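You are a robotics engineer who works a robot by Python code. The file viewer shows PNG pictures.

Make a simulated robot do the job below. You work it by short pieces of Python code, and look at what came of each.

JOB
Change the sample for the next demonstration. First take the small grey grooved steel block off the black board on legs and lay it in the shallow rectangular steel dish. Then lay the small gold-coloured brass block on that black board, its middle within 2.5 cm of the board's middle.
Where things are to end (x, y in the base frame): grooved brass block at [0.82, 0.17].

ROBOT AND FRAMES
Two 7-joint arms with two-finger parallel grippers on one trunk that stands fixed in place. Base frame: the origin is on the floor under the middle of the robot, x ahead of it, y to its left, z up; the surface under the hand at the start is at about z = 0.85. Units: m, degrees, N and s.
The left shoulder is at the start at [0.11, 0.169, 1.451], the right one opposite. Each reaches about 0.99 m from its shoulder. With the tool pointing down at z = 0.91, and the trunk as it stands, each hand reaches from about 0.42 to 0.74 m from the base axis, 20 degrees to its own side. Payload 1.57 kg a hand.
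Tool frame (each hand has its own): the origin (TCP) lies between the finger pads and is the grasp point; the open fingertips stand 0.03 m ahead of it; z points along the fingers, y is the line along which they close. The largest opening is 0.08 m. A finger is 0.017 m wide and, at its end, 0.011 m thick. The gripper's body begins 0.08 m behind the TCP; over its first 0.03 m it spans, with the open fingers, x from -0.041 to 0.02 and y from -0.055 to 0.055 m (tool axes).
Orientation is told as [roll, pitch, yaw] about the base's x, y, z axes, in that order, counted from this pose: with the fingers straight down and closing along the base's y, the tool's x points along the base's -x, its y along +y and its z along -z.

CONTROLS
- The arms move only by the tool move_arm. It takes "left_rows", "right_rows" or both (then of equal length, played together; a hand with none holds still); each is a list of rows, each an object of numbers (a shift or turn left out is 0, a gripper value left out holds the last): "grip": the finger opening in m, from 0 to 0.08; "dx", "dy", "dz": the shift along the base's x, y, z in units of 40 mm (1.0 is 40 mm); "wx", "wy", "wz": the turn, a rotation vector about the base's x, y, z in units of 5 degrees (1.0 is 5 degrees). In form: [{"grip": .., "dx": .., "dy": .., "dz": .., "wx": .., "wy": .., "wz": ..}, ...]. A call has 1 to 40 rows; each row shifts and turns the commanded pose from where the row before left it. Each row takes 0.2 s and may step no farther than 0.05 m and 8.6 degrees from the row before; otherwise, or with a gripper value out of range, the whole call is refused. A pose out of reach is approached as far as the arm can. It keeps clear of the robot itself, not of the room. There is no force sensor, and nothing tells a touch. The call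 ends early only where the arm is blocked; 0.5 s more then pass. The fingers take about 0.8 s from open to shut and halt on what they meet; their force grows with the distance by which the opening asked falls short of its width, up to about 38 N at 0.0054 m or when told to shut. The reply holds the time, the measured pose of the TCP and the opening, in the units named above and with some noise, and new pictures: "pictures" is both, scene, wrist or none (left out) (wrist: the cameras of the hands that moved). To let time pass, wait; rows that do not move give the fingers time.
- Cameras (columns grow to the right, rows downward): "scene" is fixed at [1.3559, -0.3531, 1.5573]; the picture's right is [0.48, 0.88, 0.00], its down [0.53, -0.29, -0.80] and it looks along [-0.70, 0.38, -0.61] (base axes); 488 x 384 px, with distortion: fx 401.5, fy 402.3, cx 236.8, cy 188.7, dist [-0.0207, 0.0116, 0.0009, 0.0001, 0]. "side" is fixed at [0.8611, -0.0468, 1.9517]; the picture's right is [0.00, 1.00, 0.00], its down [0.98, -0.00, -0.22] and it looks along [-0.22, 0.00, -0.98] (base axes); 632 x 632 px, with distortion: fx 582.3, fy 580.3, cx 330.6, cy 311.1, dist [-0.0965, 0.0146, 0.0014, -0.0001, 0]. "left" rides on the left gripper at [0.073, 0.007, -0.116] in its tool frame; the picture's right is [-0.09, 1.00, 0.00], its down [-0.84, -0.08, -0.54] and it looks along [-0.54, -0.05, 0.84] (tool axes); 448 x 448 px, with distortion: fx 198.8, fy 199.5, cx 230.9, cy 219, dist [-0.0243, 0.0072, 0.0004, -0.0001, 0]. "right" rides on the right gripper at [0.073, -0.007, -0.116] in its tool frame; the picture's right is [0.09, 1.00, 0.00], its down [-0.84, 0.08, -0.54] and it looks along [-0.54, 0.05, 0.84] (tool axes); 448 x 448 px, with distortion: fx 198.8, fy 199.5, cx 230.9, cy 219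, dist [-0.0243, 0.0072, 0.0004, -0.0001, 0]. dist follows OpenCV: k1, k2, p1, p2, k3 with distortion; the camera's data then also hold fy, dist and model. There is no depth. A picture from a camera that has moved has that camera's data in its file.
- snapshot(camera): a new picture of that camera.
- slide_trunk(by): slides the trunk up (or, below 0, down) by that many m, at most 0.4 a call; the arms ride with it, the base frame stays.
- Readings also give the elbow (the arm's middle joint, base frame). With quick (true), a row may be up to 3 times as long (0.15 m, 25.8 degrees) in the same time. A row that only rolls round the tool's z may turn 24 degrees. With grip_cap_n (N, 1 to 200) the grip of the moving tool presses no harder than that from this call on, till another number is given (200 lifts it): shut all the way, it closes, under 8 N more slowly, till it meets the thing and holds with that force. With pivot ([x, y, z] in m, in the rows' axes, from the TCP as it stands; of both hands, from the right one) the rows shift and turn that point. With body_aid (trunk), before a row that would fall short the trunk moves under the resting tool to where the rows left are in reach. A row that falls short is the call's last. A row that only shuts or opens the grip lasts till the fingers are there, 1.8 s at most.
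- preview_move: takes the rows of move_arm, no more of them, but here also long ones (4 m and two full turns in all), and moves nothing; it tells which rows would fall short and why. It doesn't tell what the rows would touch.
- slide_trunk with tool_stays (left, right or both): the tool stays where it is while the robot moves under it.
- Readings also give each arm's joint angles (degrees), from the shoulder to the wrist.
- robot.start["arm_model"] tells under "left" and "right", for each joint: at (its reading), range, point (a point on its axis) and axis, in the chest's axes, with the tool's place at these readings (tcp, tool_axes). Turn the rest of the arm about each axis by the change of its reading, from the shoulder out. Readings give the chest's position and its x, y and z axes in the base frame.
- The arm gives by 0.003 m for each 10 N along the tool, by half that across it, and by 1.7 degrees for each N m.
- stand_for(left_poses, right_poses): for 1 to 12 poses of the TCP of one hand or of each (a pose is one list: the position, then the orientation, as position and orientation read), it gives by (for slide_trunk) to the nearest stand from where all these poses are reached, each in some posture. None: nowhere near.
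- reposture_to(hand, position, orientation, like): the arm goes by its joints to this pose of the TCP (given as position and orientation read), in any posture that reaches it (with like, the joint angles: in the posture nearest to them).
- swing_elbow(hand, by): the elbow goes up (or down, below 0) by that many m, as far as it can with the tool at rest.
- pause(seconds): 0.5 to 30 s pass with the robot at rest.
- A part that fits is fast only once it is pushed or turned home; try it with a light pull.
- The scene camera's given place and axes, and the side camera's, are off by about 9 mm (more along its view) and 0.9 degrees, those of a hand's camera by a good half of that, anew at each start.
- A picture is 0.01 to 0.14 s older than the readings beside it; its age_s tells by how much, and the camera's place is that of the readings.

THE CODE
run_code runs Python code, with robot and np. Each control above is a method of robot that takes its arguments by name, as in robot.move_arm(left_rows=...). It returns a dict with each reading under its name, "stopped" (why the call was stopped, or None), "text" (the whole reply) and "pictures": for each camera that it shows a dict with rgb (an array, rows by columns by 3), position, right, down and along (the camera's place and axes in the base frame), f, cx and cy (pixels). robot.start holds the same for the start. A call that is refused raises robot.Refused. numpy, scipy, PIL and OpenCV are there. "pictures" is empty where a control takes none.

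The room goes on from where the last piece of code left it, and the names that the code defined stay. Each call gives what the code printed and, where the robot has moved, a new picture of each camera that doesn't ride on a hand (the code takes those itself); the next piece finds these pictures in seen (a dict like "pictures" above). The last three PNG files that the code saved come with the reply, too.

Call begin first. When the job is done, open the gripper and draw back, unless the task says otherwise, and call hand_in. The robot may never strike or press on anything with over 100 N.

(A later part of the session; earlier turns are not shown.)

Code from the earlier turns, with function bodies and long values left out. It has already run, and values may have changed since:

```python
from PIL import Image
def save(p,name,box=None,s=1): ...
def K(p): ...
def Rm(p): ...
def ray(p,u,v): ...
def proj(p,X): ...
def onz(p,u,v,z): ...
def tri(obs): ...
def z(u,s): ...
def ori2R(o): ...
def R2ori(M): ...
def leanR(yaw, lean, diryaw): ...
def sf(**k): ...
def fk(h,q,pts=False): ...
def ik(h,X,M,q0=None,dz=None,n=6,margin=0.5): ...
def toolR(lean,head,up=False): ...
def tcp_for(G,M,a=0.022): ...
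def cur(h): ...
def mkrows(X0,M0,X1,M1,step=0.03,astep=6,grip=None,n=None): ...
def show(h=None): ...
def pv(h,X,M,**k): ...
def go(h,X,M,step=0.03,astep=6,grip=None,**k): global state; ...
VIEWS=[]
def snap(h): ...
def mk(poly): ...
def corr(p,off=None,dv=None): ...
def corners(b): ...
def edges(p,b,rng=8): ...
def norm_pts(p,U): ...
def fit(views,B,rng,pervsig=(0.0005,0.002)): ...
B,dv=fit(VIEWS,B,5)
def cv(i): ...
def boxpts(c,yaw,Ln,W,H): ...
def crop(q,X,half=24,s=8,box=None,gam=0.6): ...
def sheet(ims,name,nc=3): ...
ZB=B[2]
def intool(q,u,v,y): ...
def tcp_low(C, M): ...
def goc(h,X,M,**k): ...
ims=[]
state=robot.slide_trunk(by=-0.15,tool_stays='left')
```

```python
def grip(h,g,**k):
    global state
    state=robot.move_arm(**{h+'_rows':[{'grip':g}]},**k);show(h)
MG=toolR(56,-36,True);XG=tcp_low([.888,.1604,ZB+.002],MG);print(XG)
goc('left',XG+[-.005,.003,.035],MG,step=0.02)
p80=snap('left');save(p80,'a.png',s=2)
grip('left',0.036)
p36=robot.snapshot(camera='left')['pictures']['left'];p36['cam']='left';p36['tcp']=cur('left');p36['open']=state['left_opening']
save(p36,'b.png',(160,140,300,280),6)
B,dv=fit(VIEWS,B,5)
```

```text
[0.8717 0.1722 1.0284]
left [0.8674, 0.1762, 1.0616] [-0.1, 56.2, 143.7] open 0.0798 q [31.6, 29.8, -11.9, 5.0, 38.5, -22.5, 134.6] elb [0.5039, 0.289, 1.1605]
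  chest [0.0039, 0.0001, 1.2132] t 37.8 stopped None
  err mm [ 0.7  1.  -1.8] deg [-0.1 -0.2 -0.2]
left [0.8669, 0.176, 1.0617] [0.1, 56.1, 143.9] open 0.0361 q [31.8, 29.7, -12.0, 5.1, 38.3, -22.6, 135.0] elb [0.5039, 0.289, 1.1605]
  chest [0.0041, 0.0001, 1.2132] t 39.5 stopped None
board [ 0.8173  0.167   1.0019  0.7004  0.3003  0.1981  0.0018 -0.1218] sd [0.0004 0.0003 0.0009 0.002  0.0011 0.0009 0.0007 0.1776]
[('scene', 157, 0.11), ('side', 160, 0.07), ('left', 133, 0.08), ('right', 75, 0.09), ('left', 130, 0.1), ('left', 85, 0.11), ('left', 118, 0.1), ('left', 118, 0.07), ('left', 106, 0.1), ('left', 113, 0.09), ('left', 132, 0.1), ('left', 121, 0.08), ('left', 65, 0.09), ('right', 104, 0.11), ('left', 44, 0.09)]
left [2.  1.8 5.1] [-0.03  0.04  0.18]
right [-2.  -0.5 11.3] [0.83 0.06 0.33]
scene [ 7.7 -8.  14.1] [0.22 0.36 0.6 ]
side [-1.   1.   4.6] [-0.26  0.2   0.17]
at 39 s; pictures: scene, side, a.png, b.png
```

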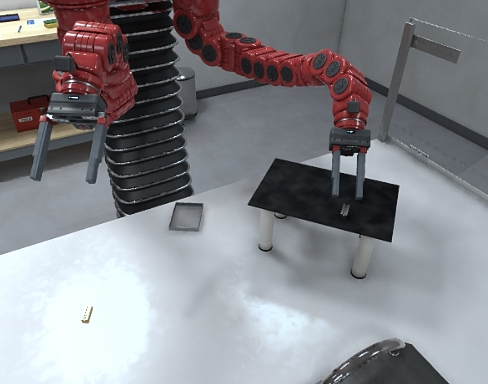

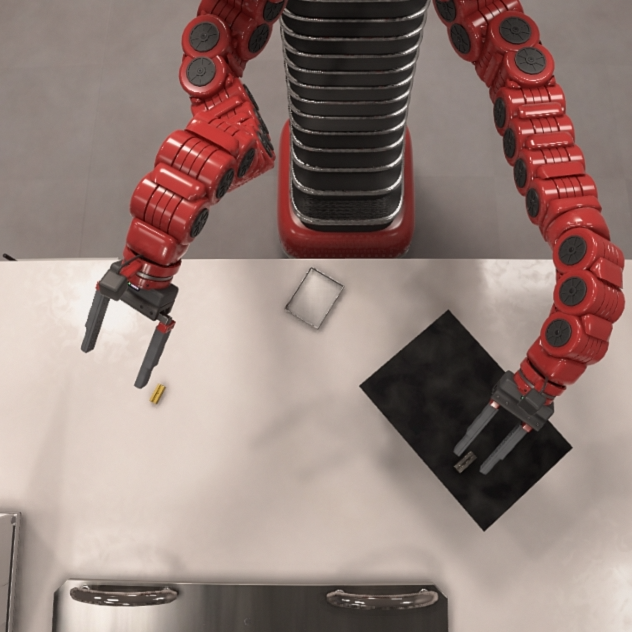

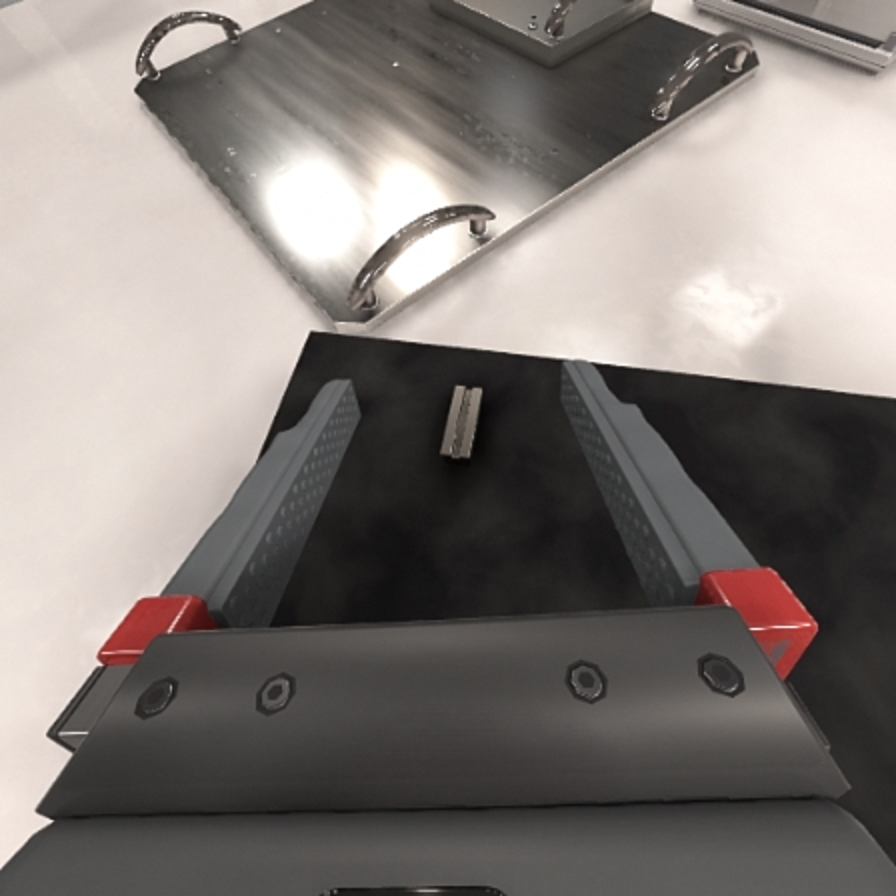

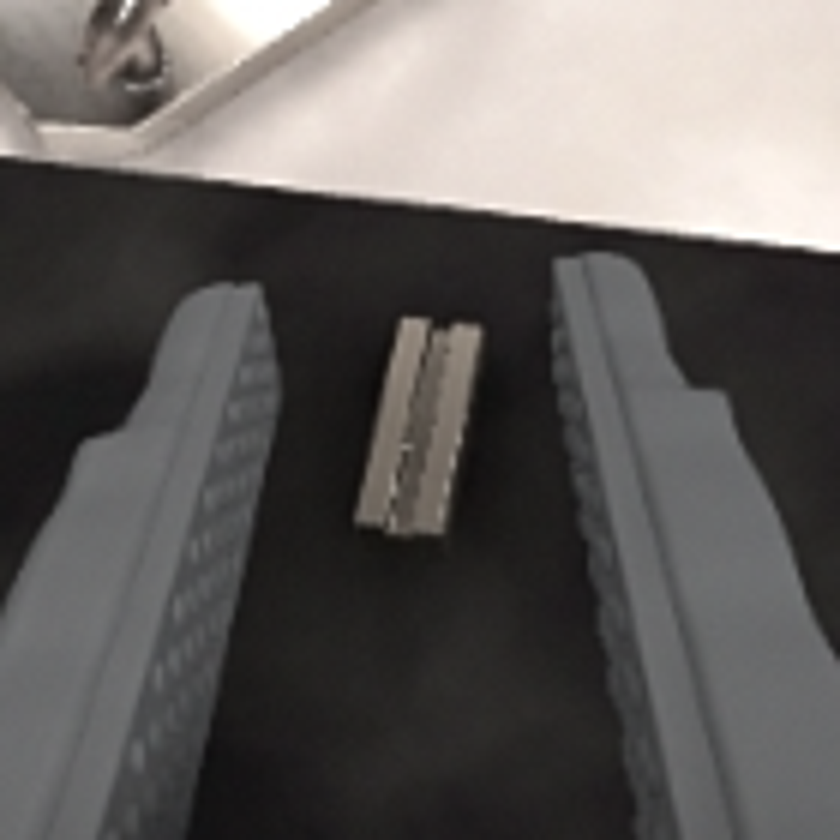

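```python
def toolcam(p,shift):
    q=corr(p);X,M=p['tcp'];t=dict(q);t['position']=M.T@(q['position']-X)+shift
    for k in('right','down','along'): t[k]=M.T@q[k]
    return t
for (a,b,s) in [((272,120),(260,283),-1),((302,225),(283,392),-1),((908,65),(555,258),1),((903,185),(553,365),1)]:
    print(tri([(toolcam(p80,[0,-s*.0399,0]),130+a[0]/6-.5,170+a[1]/6-.5),(toolcam(p80,[0,-s*.01805,0]),160+b[0]/6-.5,140+b[1]/6-.5)]))
ZB=B[2]
q=corr(p36)
cs=np.array([onz(q,160+u/6-.5,140+v/6-.5,ZB+.012) for u,v in[(402,317),(484,323),(446,535),(355,524)]]);print(cs,cs.mean(0))
d=(cs[0]+cs[1]-cs[2]-cs[3])/2;print(np.linalg.norm(d),np.degrees(np.arctan2(d[1],d[0])),np.linalg.norm(cs[0]-cs[1]),np.linalg.norm(cs[2]-cs[3]))
obs=[(cv(4),490/2-.25,423/2-.25),(cv(5),557/2-.25,516/2-.25),(cv(6),432/2-.25,516/2-.25),(cv(8),471/2-.25,389/2-.25),(cv(10),430/2-.25,146/2-.25),(cv(11),442/2-.25,295/2-.25),(cv(12),456/2-.25,389/2-.25)]
print(tri(obs))
```

```text
(array([ 0.0071, -0.0009,  0.0289]), [0.0002, 0.0002])
(array([-0.008 , -0.0002,  0.0279]), [0.0, 0.0])
(array([0.0064, 0.0006, 0.0309]), [0.0001, 0.0001])
(array([-0.0068, -0.0006,  0.0253]), [0.0008, 0.0008])
[[0.905  0.1523 1.0139]
 [0.8953 0.143  1.0139]
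 [0.8713 0.1706 1.0139]
 [0.8816 0.1799 1.0139]] [0.8883 0.1615 1.0139]
0.03640967602190904 -49.35269594357311 0.013360374364710104 0.013878242776199649
(array([0.8882, 0.1606, 1.0131]), [0.0005, 0.0007, 0.0003, 0.0001, 0.001, 0.0003, 0.0005])
at 39 s; pictures: none, as the robot has not moved
```

```python
def look(h,name=None,box=(160,140,300,280),s=6):
    p=robot.snapshot(camera=h)['pictures'][h];p['cam']=h;p['tcp']=cur(h)
    if name: save(p,name,box,s)
    return p
XG=tcp_low([.8882,.1610,ZB+.0018],MG);print(XG)
goc('left',XG+[0,0,.010],MG,step=0.008)
goc('left',XG,MG,step=0.004)
state=robot.pause(seconds=0.5);show('left')
p=look('left','a.png')
s_=robot.snapshot(camera='scene')['pictures']['scene'];save(s_,'b.png',(300,130,400,240),8)
```

```text
[0.8719 0.1728 1.0275]
left [0.872, 0.173, 1.0367] [-0.1, 56.0, 143.8] open 0.0361 q [30.5, 29.4, -11.6, 4.2, 38.6, -21.4, 132.4] elb [0.5091, 0.2884, 1.1525]
  chest [0.004, 0.0001, 1.2132] t 41.0 stopped None
  err mm [ 0.1  0.2 -0.8] deg [ 0.  -0.  -0.1]
left [0.8722, 0.1714, 1.0296] [-0.1, 56.0, 143.8] open 0.0361 q [30.3, 29.1, -11.5, 4.2, 38.6, -21.2, 131.7] elb [0.5077, 0.2838, 1.1446]
  chest [0.0041, 0.0001, 1.2132] t 42.1 stopped None
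  err mm [ 0.3 -1.4  2.1] deg [ 0.  -0.  -0.1]
left [0.8721, 0.1715, 1.0294] [0.0, 56.0, 143.9] open 0.0361 q [30.3, 29.1, -11.5, 4.2, 38.6, -21.2, 131.7] elb [0.5077, 0.2838, 1.1446]
  chest [0.0041, 0.0001, 1.2132] t 42.6 stopped None
at 43 s; pictures: scene, side, a.png, b.png
```

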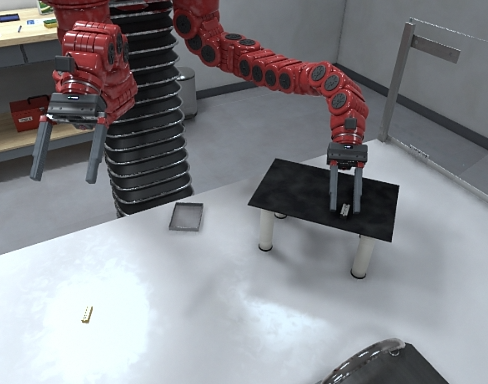

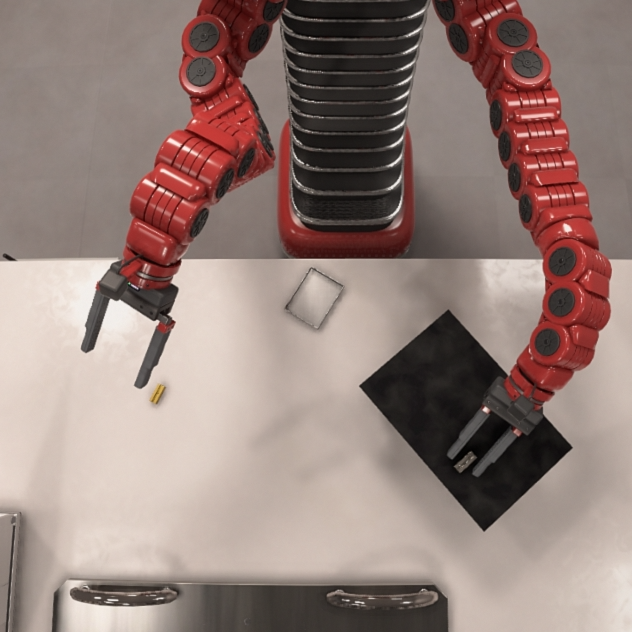

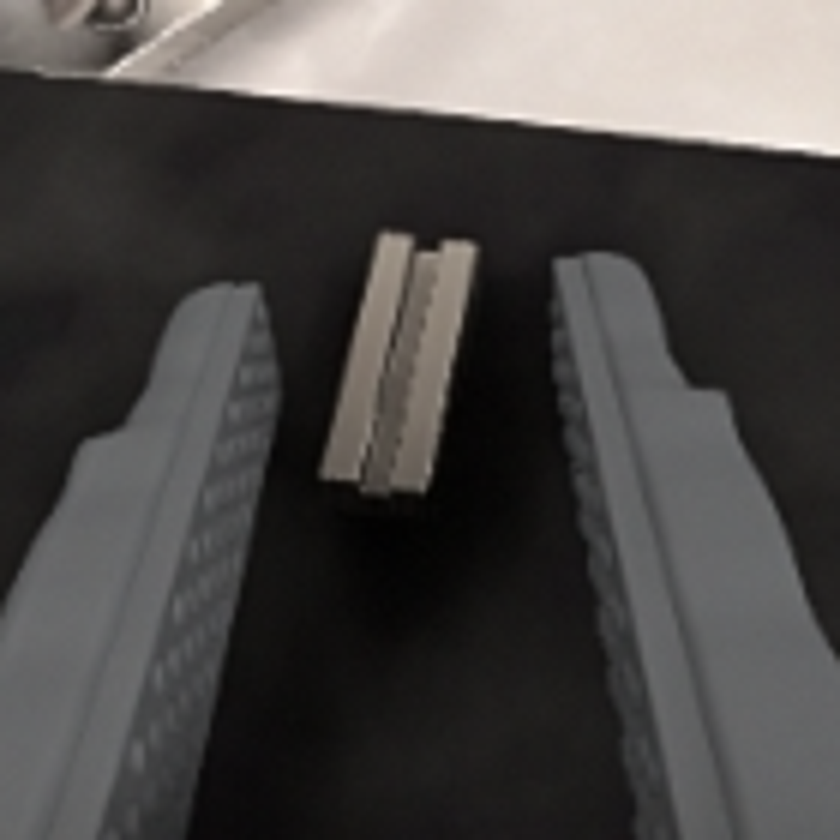

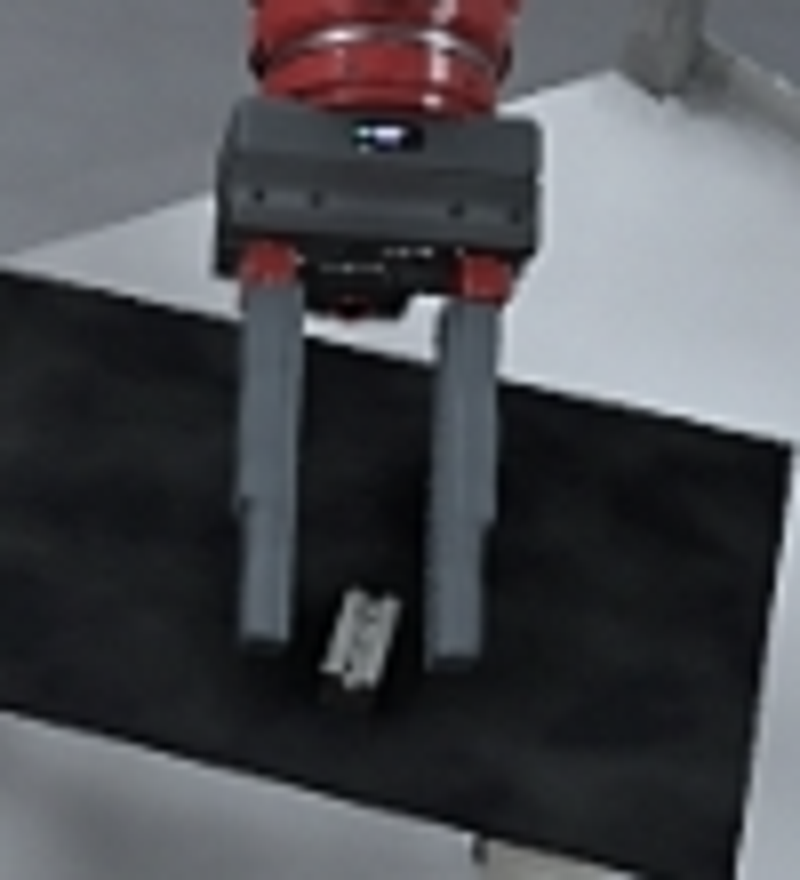

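```python
def nudge(h,d,n=1,**k):
    global state
    d=np.array(d)/n/.04
    state=robot.move_arm(**{h+'_rows':[dict(dx=float(d[0]),dy=float(d[1]),dz=float(d[2]))]*n},**k);show(h)
nudge('left',[0.0005,0.0013,-.0018],2)
p=look('left','a.png')
q=corr(p);X,M=cur('left')
print('low corner',X+M@[-.0085,0,.03])
```

```text
left [0.8727, 0.1723, 1.0265] [0.0, 56.0, 143.9] open 0.0361 q [30.1, 29.1, -11.2, 4.1, 39.0, -21.2, 131.2] elb [0.5081, 0.2868, 1.143]
  chest [0.0041, 0.0001, 1.2132] t 43.5 stopped None
low corner [0.889  0.1604 1.0027]
at 43 s; pictures: scene, side, a.png
```

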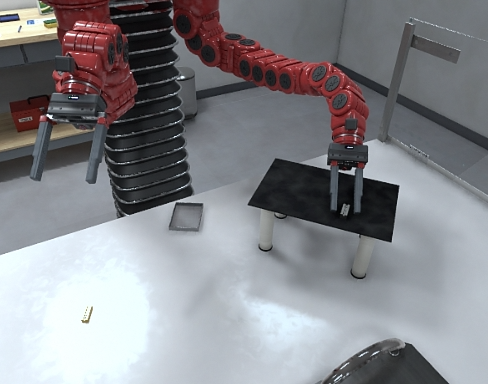

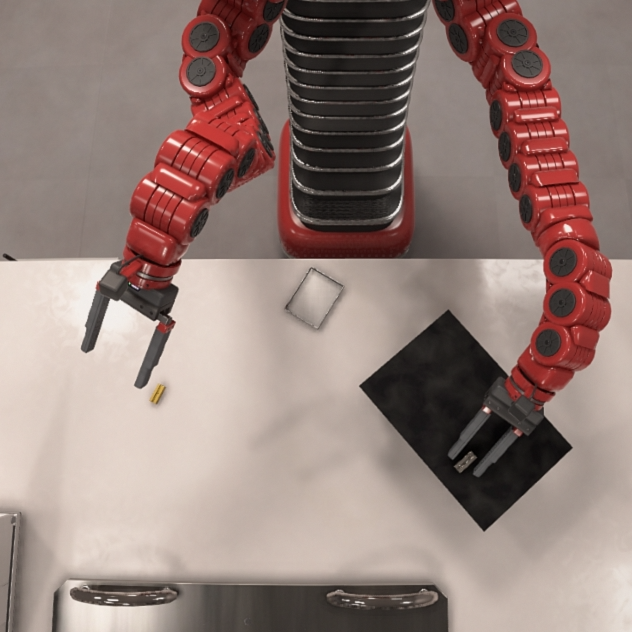

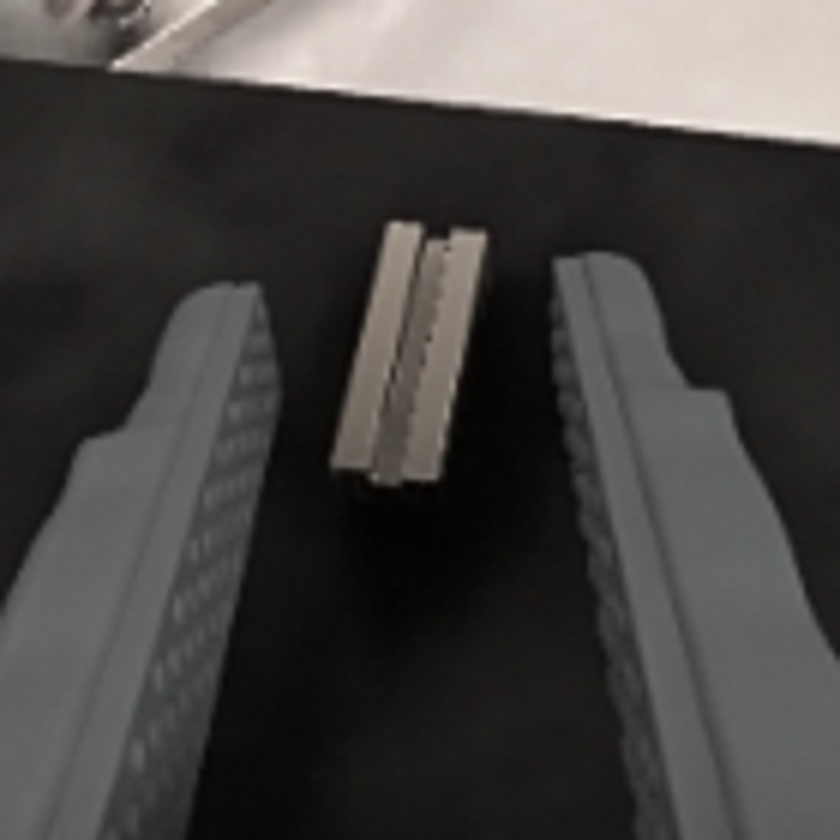

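```python
state=robot.move_arm(left_rows=[{'grip':g} for g in (0.030,0.026,0.022,0.019,0.016,0.013,0.010)],grip_cap_n=18);show('left')
grip('left',0.0)
GS=cur('left')
p=look('left','a.png')
```

```text
left [0.8723, 0.172, 1.0263] [0.0, 56.2, 144.2] open 0.0128 q [30.3, 29.0, -11.4, 4.2, 38.9, -21.2, 131.4] elb [0.5091, 0.2858, 1.1426]
  chest [0.0039, -0.0001, 1.2132] t 45.8 stopped None
left [0.8723, 0.1721, 1.0263] [0.1, 56.2, 144.2] open 0.0128 q [30.3, 29.0, -11.3, 4.2, 38.9, -21.2, 131.4] elb [0.5091, 0.2858, 1.1426]
  chest [0.0039, -0.0001, 1.2132] t 46.2 stopped None
at 46 s; pictures: scene, side, a.png
```

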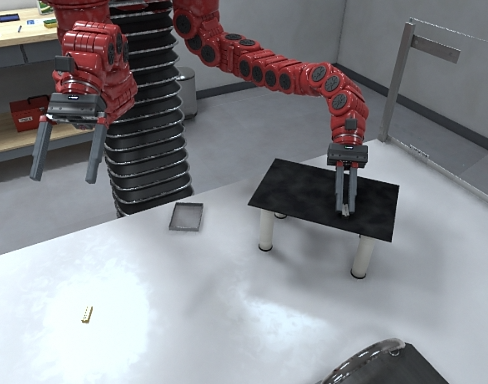

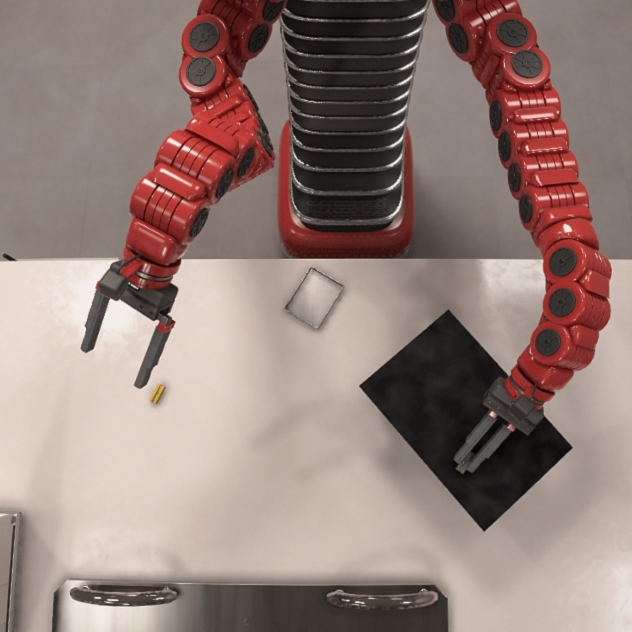

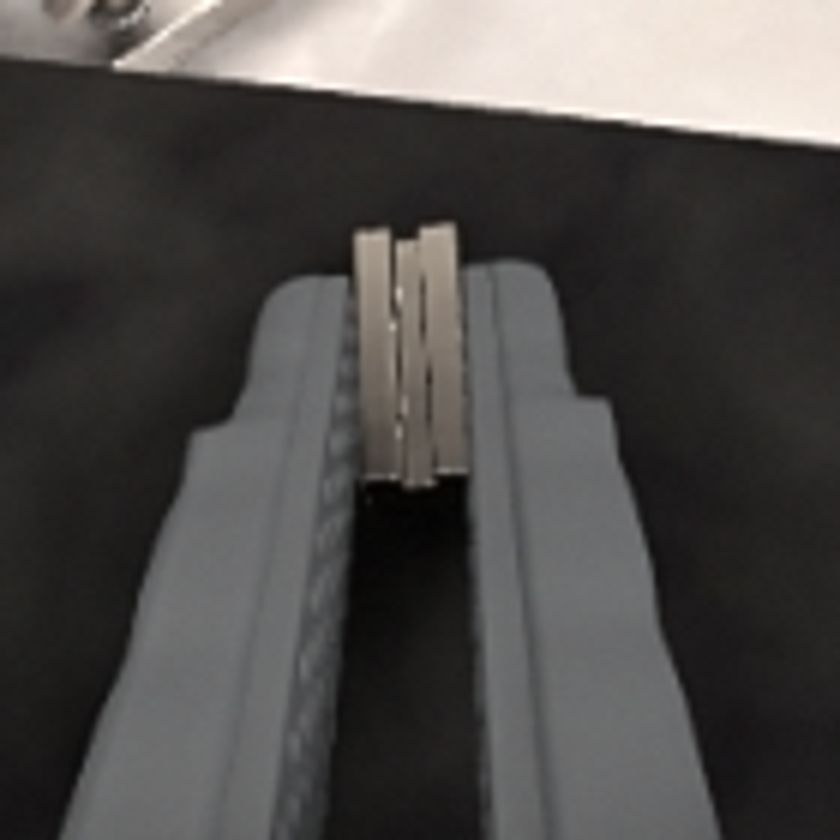

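```python
X,M=cur('left')
goc('left',X+[-.002,0,.02],M,step=0.005)
goc('left',X+[-.04,0.0,.09],M,step=0.02)
p=look('left','a.png')
# dish from earlier views
Dc=np.array([.576,-.083,.855])
ids=[i for i,v in enumerate(VIEWS) if v['cam'] in('left','right')]
ims=[];used=[]
for i in ids:
    u=proj(cv(i),Dc)[0]
    if 15<u[0]<440 and 15<u[1]<300 and (Dc-cv(i)['position'])@cv(i)['along']>0: ims.append(crop(cv(i),Dc,half=50,s=4,gam=1));used.append((i,int(u[0])-50,int(u[1])-50))
print(used);sheet(ims,'b.png')
```

```text
left [0.8713, 0.1725, 1.0455] [0.2, 56.1, 144.3] open 0.0128 q [31.1, 29.6, -11.9, 4.5, 38.4, -21.8, 133.7] elb [0.508, 0.2892, 1.1564]
  chest [0.0042, 0.0001, 1.2132] t 47.8 stopped None
  err mm [ 1.   0.4 -0.8] deg [0.  0.1 0. ]
left [0.8308, 0.172, 1.1169] [0.1, 56.1, 144.3] open 0.0128 q [36.0, 27.7, -15.2, 11.4, 31.4, -28.1, 147.2] elb [0.4908, 0.2906, 1.1598]
  chest [0.004, 0.0001, 1.2132] t 49.6 stopped None
  err mm [-1.5 -0.1  0.6] deg [0.1 0.1 0.1]
[(2, -4, 52), (3, 296, 48), (4, -25, -7), (5, 50, 159), (10, 373, 142), (11, 365, 203), (13, 247, 31)]
at 50 s; pictures: scene, side, a.png, b.png
```

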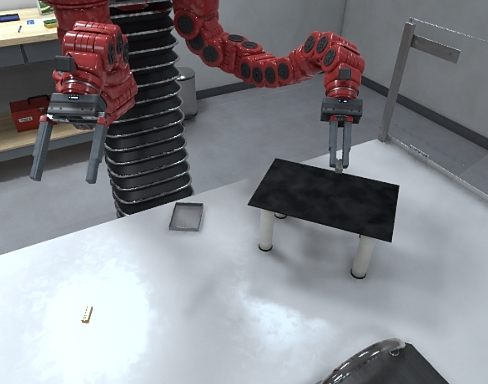

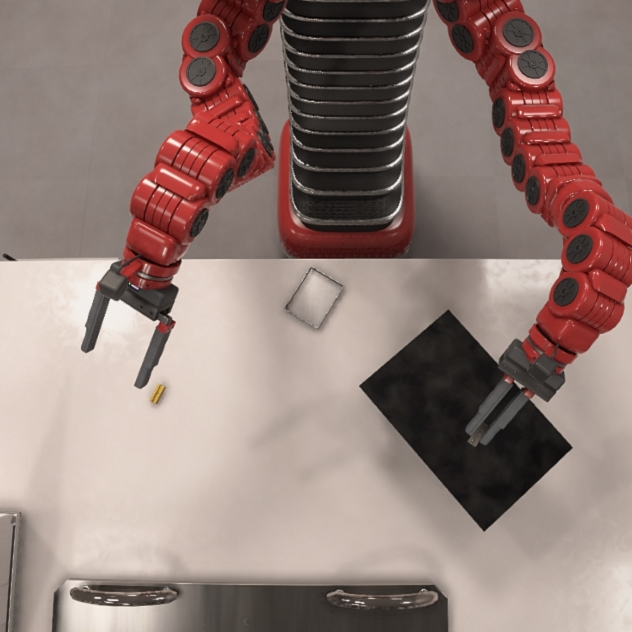

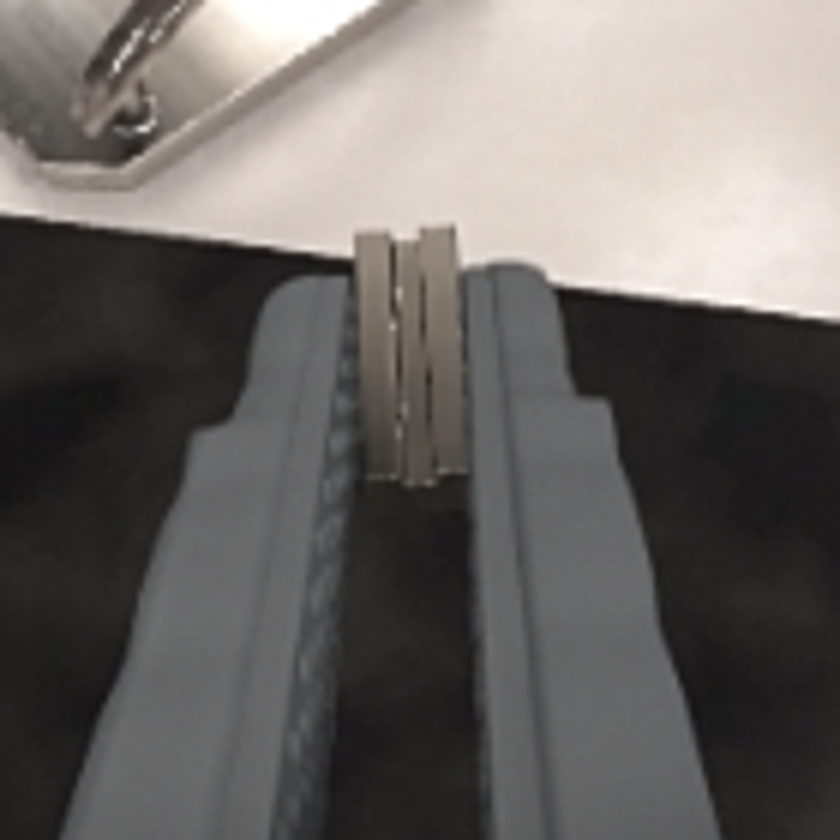

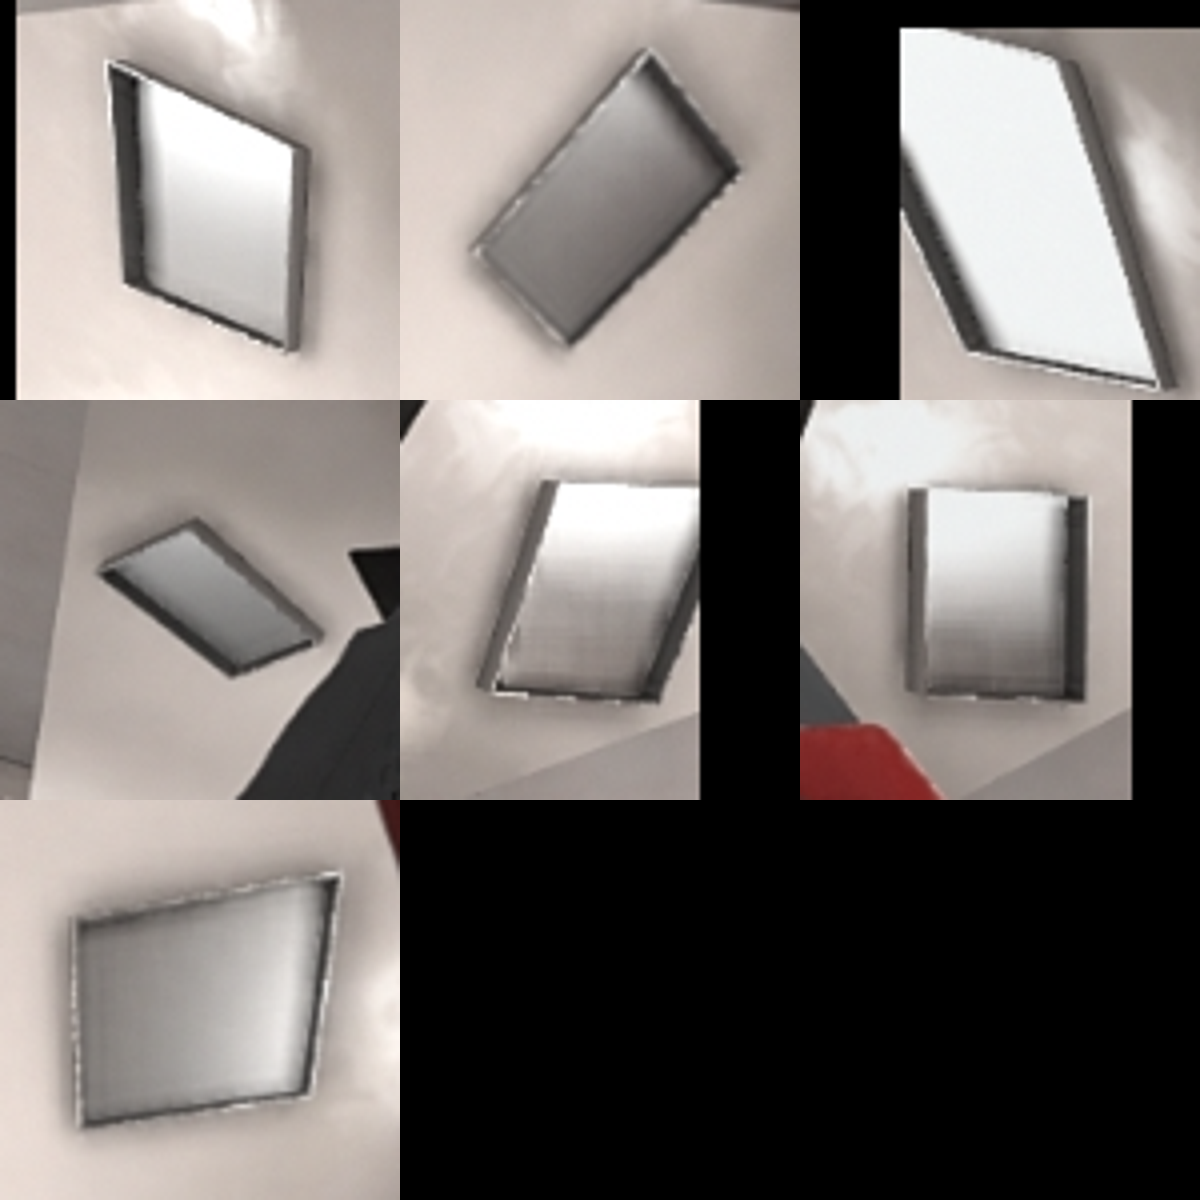

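```python
org={u[0]:(u[1],u[2],400*(k%3),400*(k//3)) for k,u in enumerate(used)}
def ob(i,u,v): a=org[i];return (cv(i),a[0]+(u-a[2])/4-.5,a[1]+(v-a[3])/4-.5)
D={'D1':[(2,107,61),(5,98,571),(11,1087,702),(10,660,703),(3,648,47),(13,342,872)],
'D2':[(2,296,148),(11,924,697),(10,493,693),(3,743,170),(13,311,1096)],
'D3':[(2,287,350),(5,314,643),(11,926,489),(10,558,481),(3,569,347),(13,78,1128)],
'D4':[(2,124,283),(5,233,677),(11,1089,495),(3,470,250),(13,73,917)],
'D2b':[(2,311,150),(5,195,518),(11,907,690),(10,477,686)],'D3b':[(2,299,349),(5,323,638),(11,908,489),(10,542,481)]}
DD={}
for k,v in D.items():
    print(k,tri([ob(*a) for a in v]),'left only',tri([ob(*a) for a in v if a[0] not in(3,13)]));DD[k]=tri([ob(*a) for a in v])[0]
print(np.mean([DD[k] for k in['D1','D2','D3','D4']],0))
for hd in (-20,-30,-40,-50,-60):
    M=toolR(56,hd,True);X=tcp_low([.576,-.083,.853],M)
    print(hd,X,ik('left',X,M,q0=state['left_joint angles'],dz=-.15,n=3),sf(left_poses=[[*X,*R2ori(M)],[*(X+[0,0,.1]),*R2ori(M)]]))
```

```text
D1 (array([ 0.5187, -0.0903,  0.8587]), [0.0017, 0.0023, 0.0008, 0.001, 0.0016, 0.0015]) left only (array([ 0.5196, -0.09  ,  0.859 ]), [0.0008, 0.002, 0.0012, 0.0013])
D2 (array([ 0.5568, -0.0254,  0.8587]), [0.002, 0.0003, 0.0009, 0.0008, 0.0007]) left only (array([ 0.5582, -0.024 ,  0.8611]), [0.0014, 0.0004, 0.0012])
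D3 (array([ 0.6415, -0.0774,  0.8572]), [0.0013, 0.002, 0.0011, 0.0011, 0.0012, 0.0002]) left only (array([ 0.6417, -0.078 ,  0.8566]), [0.0013, 0.0022, 0.0007, 0.0008])
D4 (array([ 0.6031, -0.1423,  0.8571]), [0.0011, 0.0015, 0.0014, 0.0013, 0.0012]) left only (array([ 0.6039, -0.1418,  0.8577]), [0.0006, 0.001, 0.0016])
D2b (array([ 0.5587, -0.0238,  0.8508]), [0.001, 0.0008, 0.0003, 0.0003]) left only (array([ 0.5587, -0.0238,  0.8508]), [0.001, 0.0008, 0.0003, 0.0003])
D3b (array([ 0.6438, -0.0741,  0.8527]), [0.0011, 0.0018, 0.0012, 0.0004]) left only (array([ 0.6438, -0.0741,  0.8527]), [0.0011, 0.0018, 0.0012, 0.0004])
[ 0.58   -0.0839  0.8579]
-20 [ 0.5571 -0.0761  0.8768] (array([ 81.909,  -8.435, -31.021,  -9.363,  11.164,  14.299,  53.681,  -0.15 ]), 0.0004) by: 0.1
-30 [ 0.5586 -0.0729  0.8768] (array([ 84.331,  -6.961, -31.143,  -9.992,  22.471,  11.67 ,  41.887,  -0.15 ]), 0.0001) by: 0.1
-40 [ 0.5606 -0.0701  0.8768] (array([ 82.888,  -4.324, -32.371, -10.25 ,  38.844,   9.099,  29.604,  -0.15 ]), 0.0002) by: 0.1
-50 [ 0.5631 -0.0676  0.8768] (array([ 77.912,   0.305, -34.355, -10.594,  59.429,   6.227,  19.263,  -0.15 ]), 0.0) by: 0.0
-60 [ 0.5659 -0.0656  0.8768] (array([ 73.18 ,   5.062, -35.483, -11.457,  84.009,   3.327,   3.626,  -0.15 ]), 0.0) by: 0.0
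at 50 s; pictures: scene, side
```

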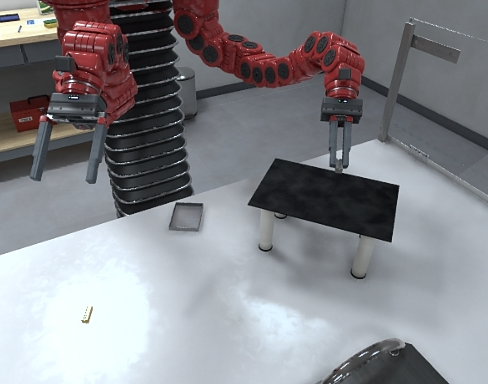

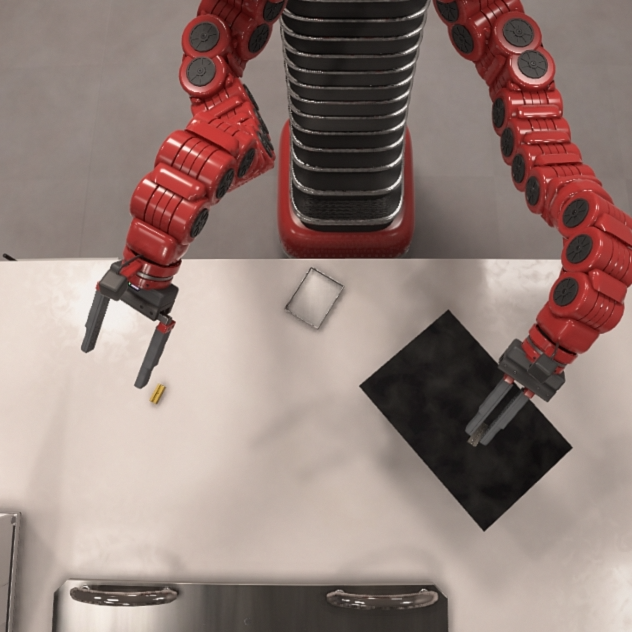

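```python
state=robot.slide_trunk(by=0.15);show()
goc('right',[.68,-.47,1.30],toolR(50,-45,True))
def pvpath(h,poses,**k):
    X0,M0=cur(h);rows=[]
    for X,M in poses:
        rows+=mkrows(X0,M0,np.array(X),M,**k);X0,M0=np.array(X),M
    return len(rows),robot.preview_move(**{h+'_rows':rows})['text']
for hd in (-32,-40,-50,-60):
    M=toolR(56,hd,True);X=tcp_low([.580,-.084,.852],M)
    print(hd,pvpath('left',[([.68,-.02,1.13],M),(X+[0,0,.12],M),(X,M)]))
```

```text
left [0.8314, 0.1735, 1.2656] [0.1, 56.1, 144.3] open 0.0128 q [36.8, 27.9, -15.8, 11.2, 31.3, -27.9, 147.2] elb [0.4894, 0.2918, 1.3103]
right [0.7396, -0.3293, 1.341] [0.3, 55.0, 148.3] open 0.0804 q [37.4, 25.1, -31.7, 20.0, -55.9, -34.8, -172.5] elb [0.451, -0.1812, 1.3288]
  chest [0.0054, -0.0004, 1.3636] t 52.0 stopped None
right [0.6802, -0.4715, 1.3008] [0.2, 50.2, 135.0] open 0.0804 q [50.5, 23.8, -31.5, 20.2, -55.9, -35.4, -173.8] elb [0.4371, -0.2622, 1.3164]
  chest [0.0051, 0.0, 1.3621] t 53.8 stopped None
  err mm [ 0.2 -1.5  0.8] deg [-0.2 -0.1 -0.2]
-32 (21, 'every row is in reach')
-40 (21, 'every row is in reach')
-50 (21, 'every row is in reach')
-60 (20, 'every row is in reach')
at 54 s; pictures: scene, side
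```

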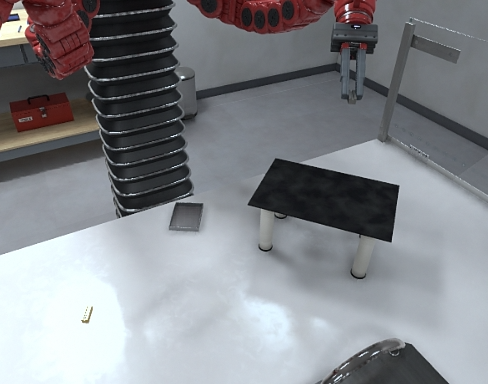

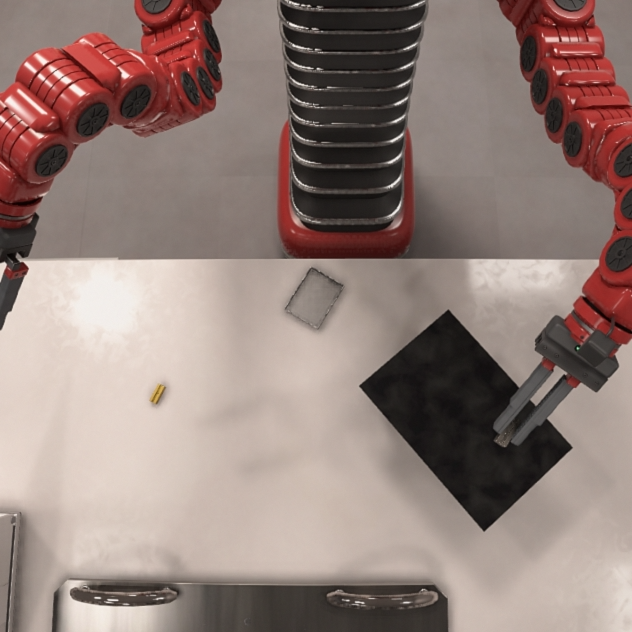

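```python
MD=toolR(56.1,-36,True);XD=tcp_low([.580,-.084,.852],MD);print(XD)
goc('left',[.68,-.02,1.16],MD,step=0.02)
goc('left',[.60,-.06,1.08],MD,step=0.02)
pa=look('left')
goc('left',XD+[0,0,.11],MD,step=0.02)
pb=look('left','a.png',None,2)
```

```text
[ 0.5637 -0.0722  0.8758]
left [0.68, -0.0207, 1.1603] [0.1, 56.0, 144.2] open 0.0128 q [-2.3, 12.0, -16.1, 31.1, -4.2, -36.9, 150.1] elb [0.3826, 0.0733, 1.1544]
  chest [0.0036, -0.0018, 1.3621] t 57.9 stopped None
  err mm [ 0.  -0.7  0.3] deg [0.  0.1 0.1]
left [0.6002, -0.0601, 1.0818] [0.1, 56.2, 143.7] open 0.0128 q [-17.0, 5.1, -13.7, 35.2, -5.7, -34.3, 150.6] elb [0.2925, 0.0459, 1.0877]
  chest [0.0039, -0.0014, 1.3644] t 59.9 stopped None
  err mm [ 0.2 -0.1  1.8] deg [-0.1 -0.  -0.4]
left [0.5644, -0.0724, 0.9848] [0.0, 56.1, 144.1] open 0.0128 q [-19.5, 0.1, -14.2, 33.6, -3.5, -27.3, 148.3] elb [0.2212, 0.0575, 1.033]
  chest [0.0029, -0.0011, 1.3625] t 61.6 stopped None
  err mm [ 0.7 -0.2 -1. ] deg [0.  0.  0.1]
at 62 s; pictures: scene, side, a.png
```

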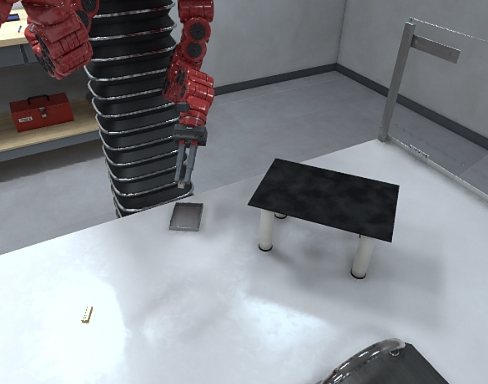

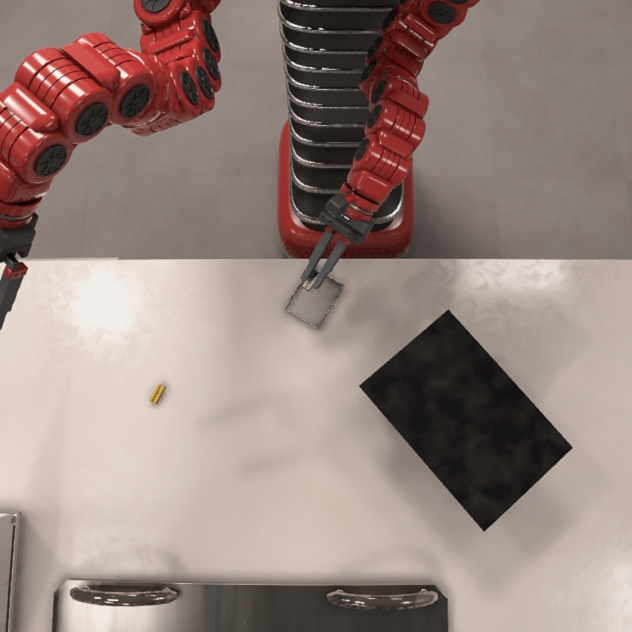

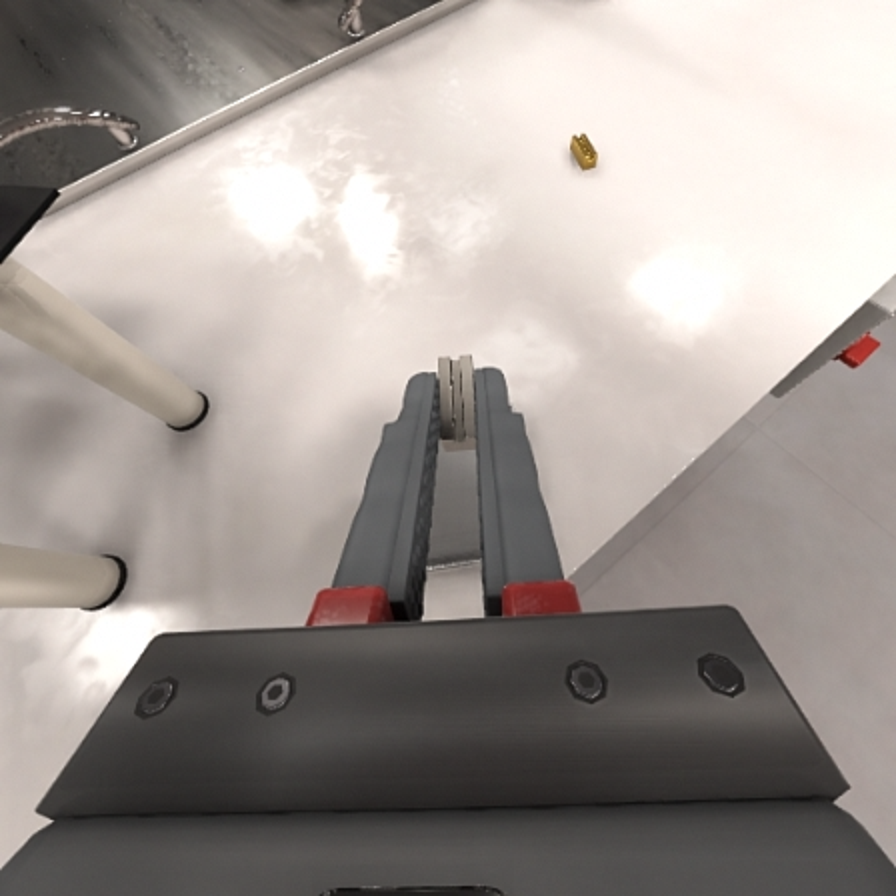

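```python
lat=np.array([np.sin(np.radians(36)),np.cos(np.radians(36)),0])
goc('left',XD+[0,0,.05]+0.075*lat,MD,step=0.02);pc=look('left')
goc('left',XD+[0,0,.05]-0.075*lat,MD,step=0.02);pd_=look('left')
Dc=np.array([.58,-.084,.855])
for n,p in (('a.png',pc),('b.png',pd_)):
    u=proj(corr(p),Dc)[0];print(int(u[0])-60,int(u[1])-60);crop(corr(p),Dc,half=60,s=8,gam=1).save(n)
```

```text
left [0.607, -0.0114, 0.9247] [0.0, 56.1, 144.1] open 0.0128 q [-1.1, 0.5, -11.2, 29.1, 13.1, -24.5, 137.7] elb [0.2496, 0.0991, 1.0088]
  chest [0.0031, -0.0009, 1.3628] t 63.7 stopped None
  err mm [-0.8  0.1 -1.1] deg [0.  0.  0.1]
left [0.519, -0.1324, 0.9263] [0.1, 55.9, 144.1] open 0.0128 q [-27.9, -1.6, -19.6, 30.6, -14.5, -20.3, 148.4] elb [0.1619, 0.026, 1.0232]
  chest [0.0029, -0.0011, 1.363] t 66.1 stopped None
  err mm [-0.6  0.4  0.5] deg [0.1 0.2 0. ]
247 157
103 168
at 66 s; pictures: scene, side, a.png, b.png
```

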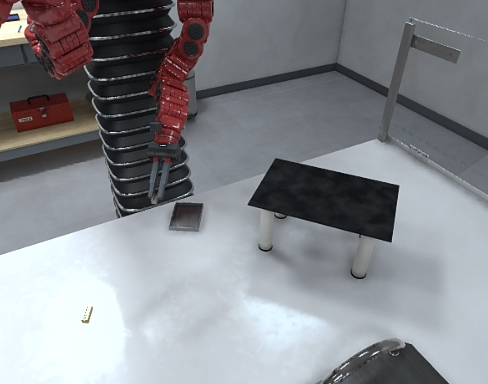

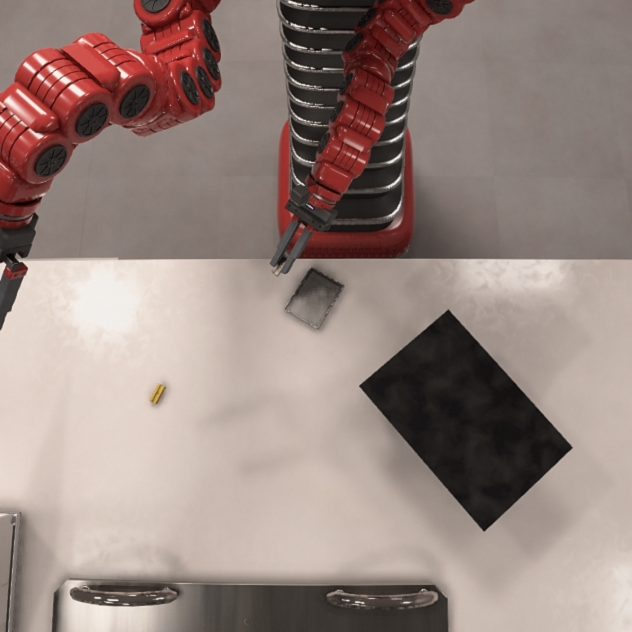

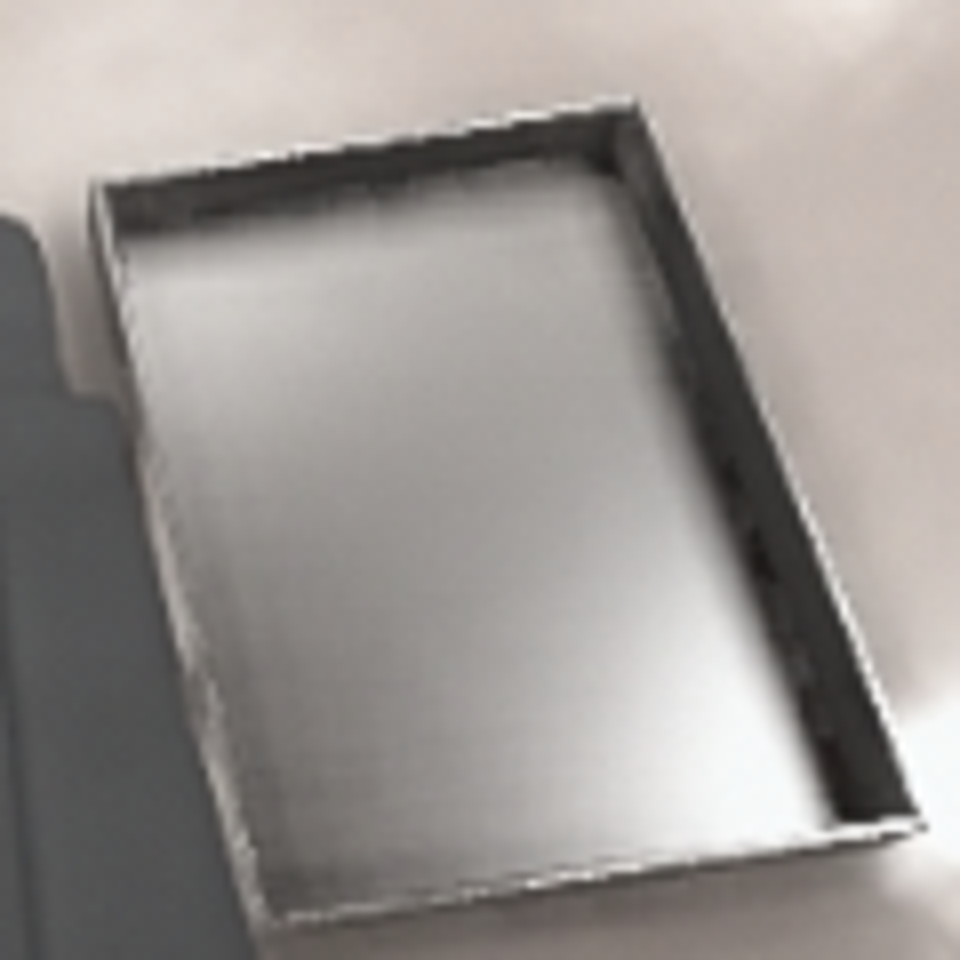

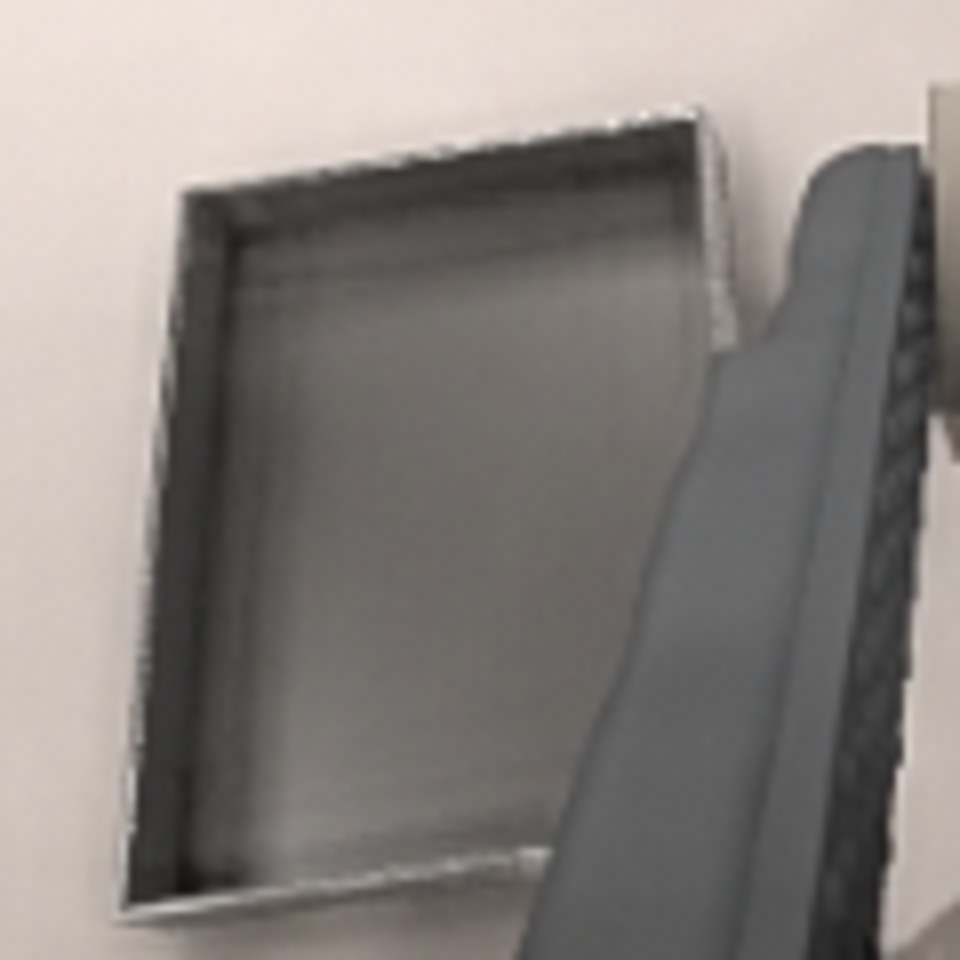

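```python
qc,qd=corr(pc),corr(pd_)
oc=lambda u,v:(qc,247+u/8-.5,157+v/8-.5)
od=lambda u,v:(qd,103+u/8-.5,168+v/8-.5)
d3=tri([oc(97,182),od(184,188)]);d4=tri([oc(636,101),od(701,108)]);d2=tri([oc(270,922),od(122,914)])
print(d3,d4,d2)
d1=onz(*oc(922,826),d2[0][2]);print(d1,(d1+d2[0]+d3[0]+d4[0])/4)
cen=(d1+d2[0]+d3[0]+d4[0])/4
for top,o in ((d3[0],od(236,236)),(d4[0],oc(612,152))):
    t=top+0.0012*(cen-top)/np.linalg.norm(cen-top)
    zs=np.arange(.835,.86,.0002);e=[np.linalg.norm(proj(o[0],[t[0],t[1],z_])[0]-o[1:]) for z_ in zs];print(zs[np.argmin(e)],min(e))
print(GS[0][2]-ZB)
```

```text
(array([ 0.6439, -0.0744,  0.8616]), [0.0001, 0.0001]) (array([ 0.6059, -0.1379,  0.8607]), [0.0001, 0.0001]) (array([ 0.5591, -0.0241,  0.8617]), [0.0003, 0.0003])
[ 0.5214 -0.0863  0.8617] [ 0.5826 -0.0807  0.8614]
0.8489999999999984 0.14761128961607084
0.8511999999999982 0.4650085704716804
0.024405082614211482
at 66 s; pictures: none, as the robot has not moved
```

```python
XD=tcp_low([.582,-.082,.852],MD);XD[2]=0.8750
goc('left',XD+[0,0,.045],MD,step=0.02)
goc('left',XD+[0,0,.012],MD,step=0.008)
goc('left',XD+[0,0,.003],MD,step=0.003)
p=look('left','a.png',(140,130,320,310),5)
```

```text
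left [0.5662, -0.071, 0.9208] [-0.6, 56.2, 143.6] open 0.0128 q [-13.3, -1.2, -15.3, 30.0, 1.0, -22.3, 140.8] elb [0.2049, 0.0606, 1.0128]
  chest [0.0028, -0.0012, 1.363] t 67.5 stopped None
  err mm [ 0.5 -0.8  0.8] deg [ 0.2 -0.3  0.1]
left [0.5652, -0.0684, 0.8871] [0.3, 56.3, 144.2] open 0.0128 q [-10.6, -1.3, -13.6, 28.0, 5.9, -19.9, 139.6] elb [0.2015, 0.0703, 0.9988]
  chest [0.0045, -0.0007, 1.3643] t 69.0 stopped None
  err mm [-0.5  1.8  0.1] deg [-0.3 -0.1 -0. ]
left [0.5652, -0.0714, 0.8774] [0.2, 56.3, 144.2] open 0.0128 q [-10.1, -1.3, -13.4, 27.4, 6.7, -19.2, 138.9] elb [0.2038, 0.0709, 0.9888]
  chest [0.0044, -0.0007, 1.3643] t 70.4 stopped None
  err mm [-0.5 -1.2 -0.6] deg [-0.2 -0.1  0. ]
at 70 s; pictures: scene, side, a.png
```

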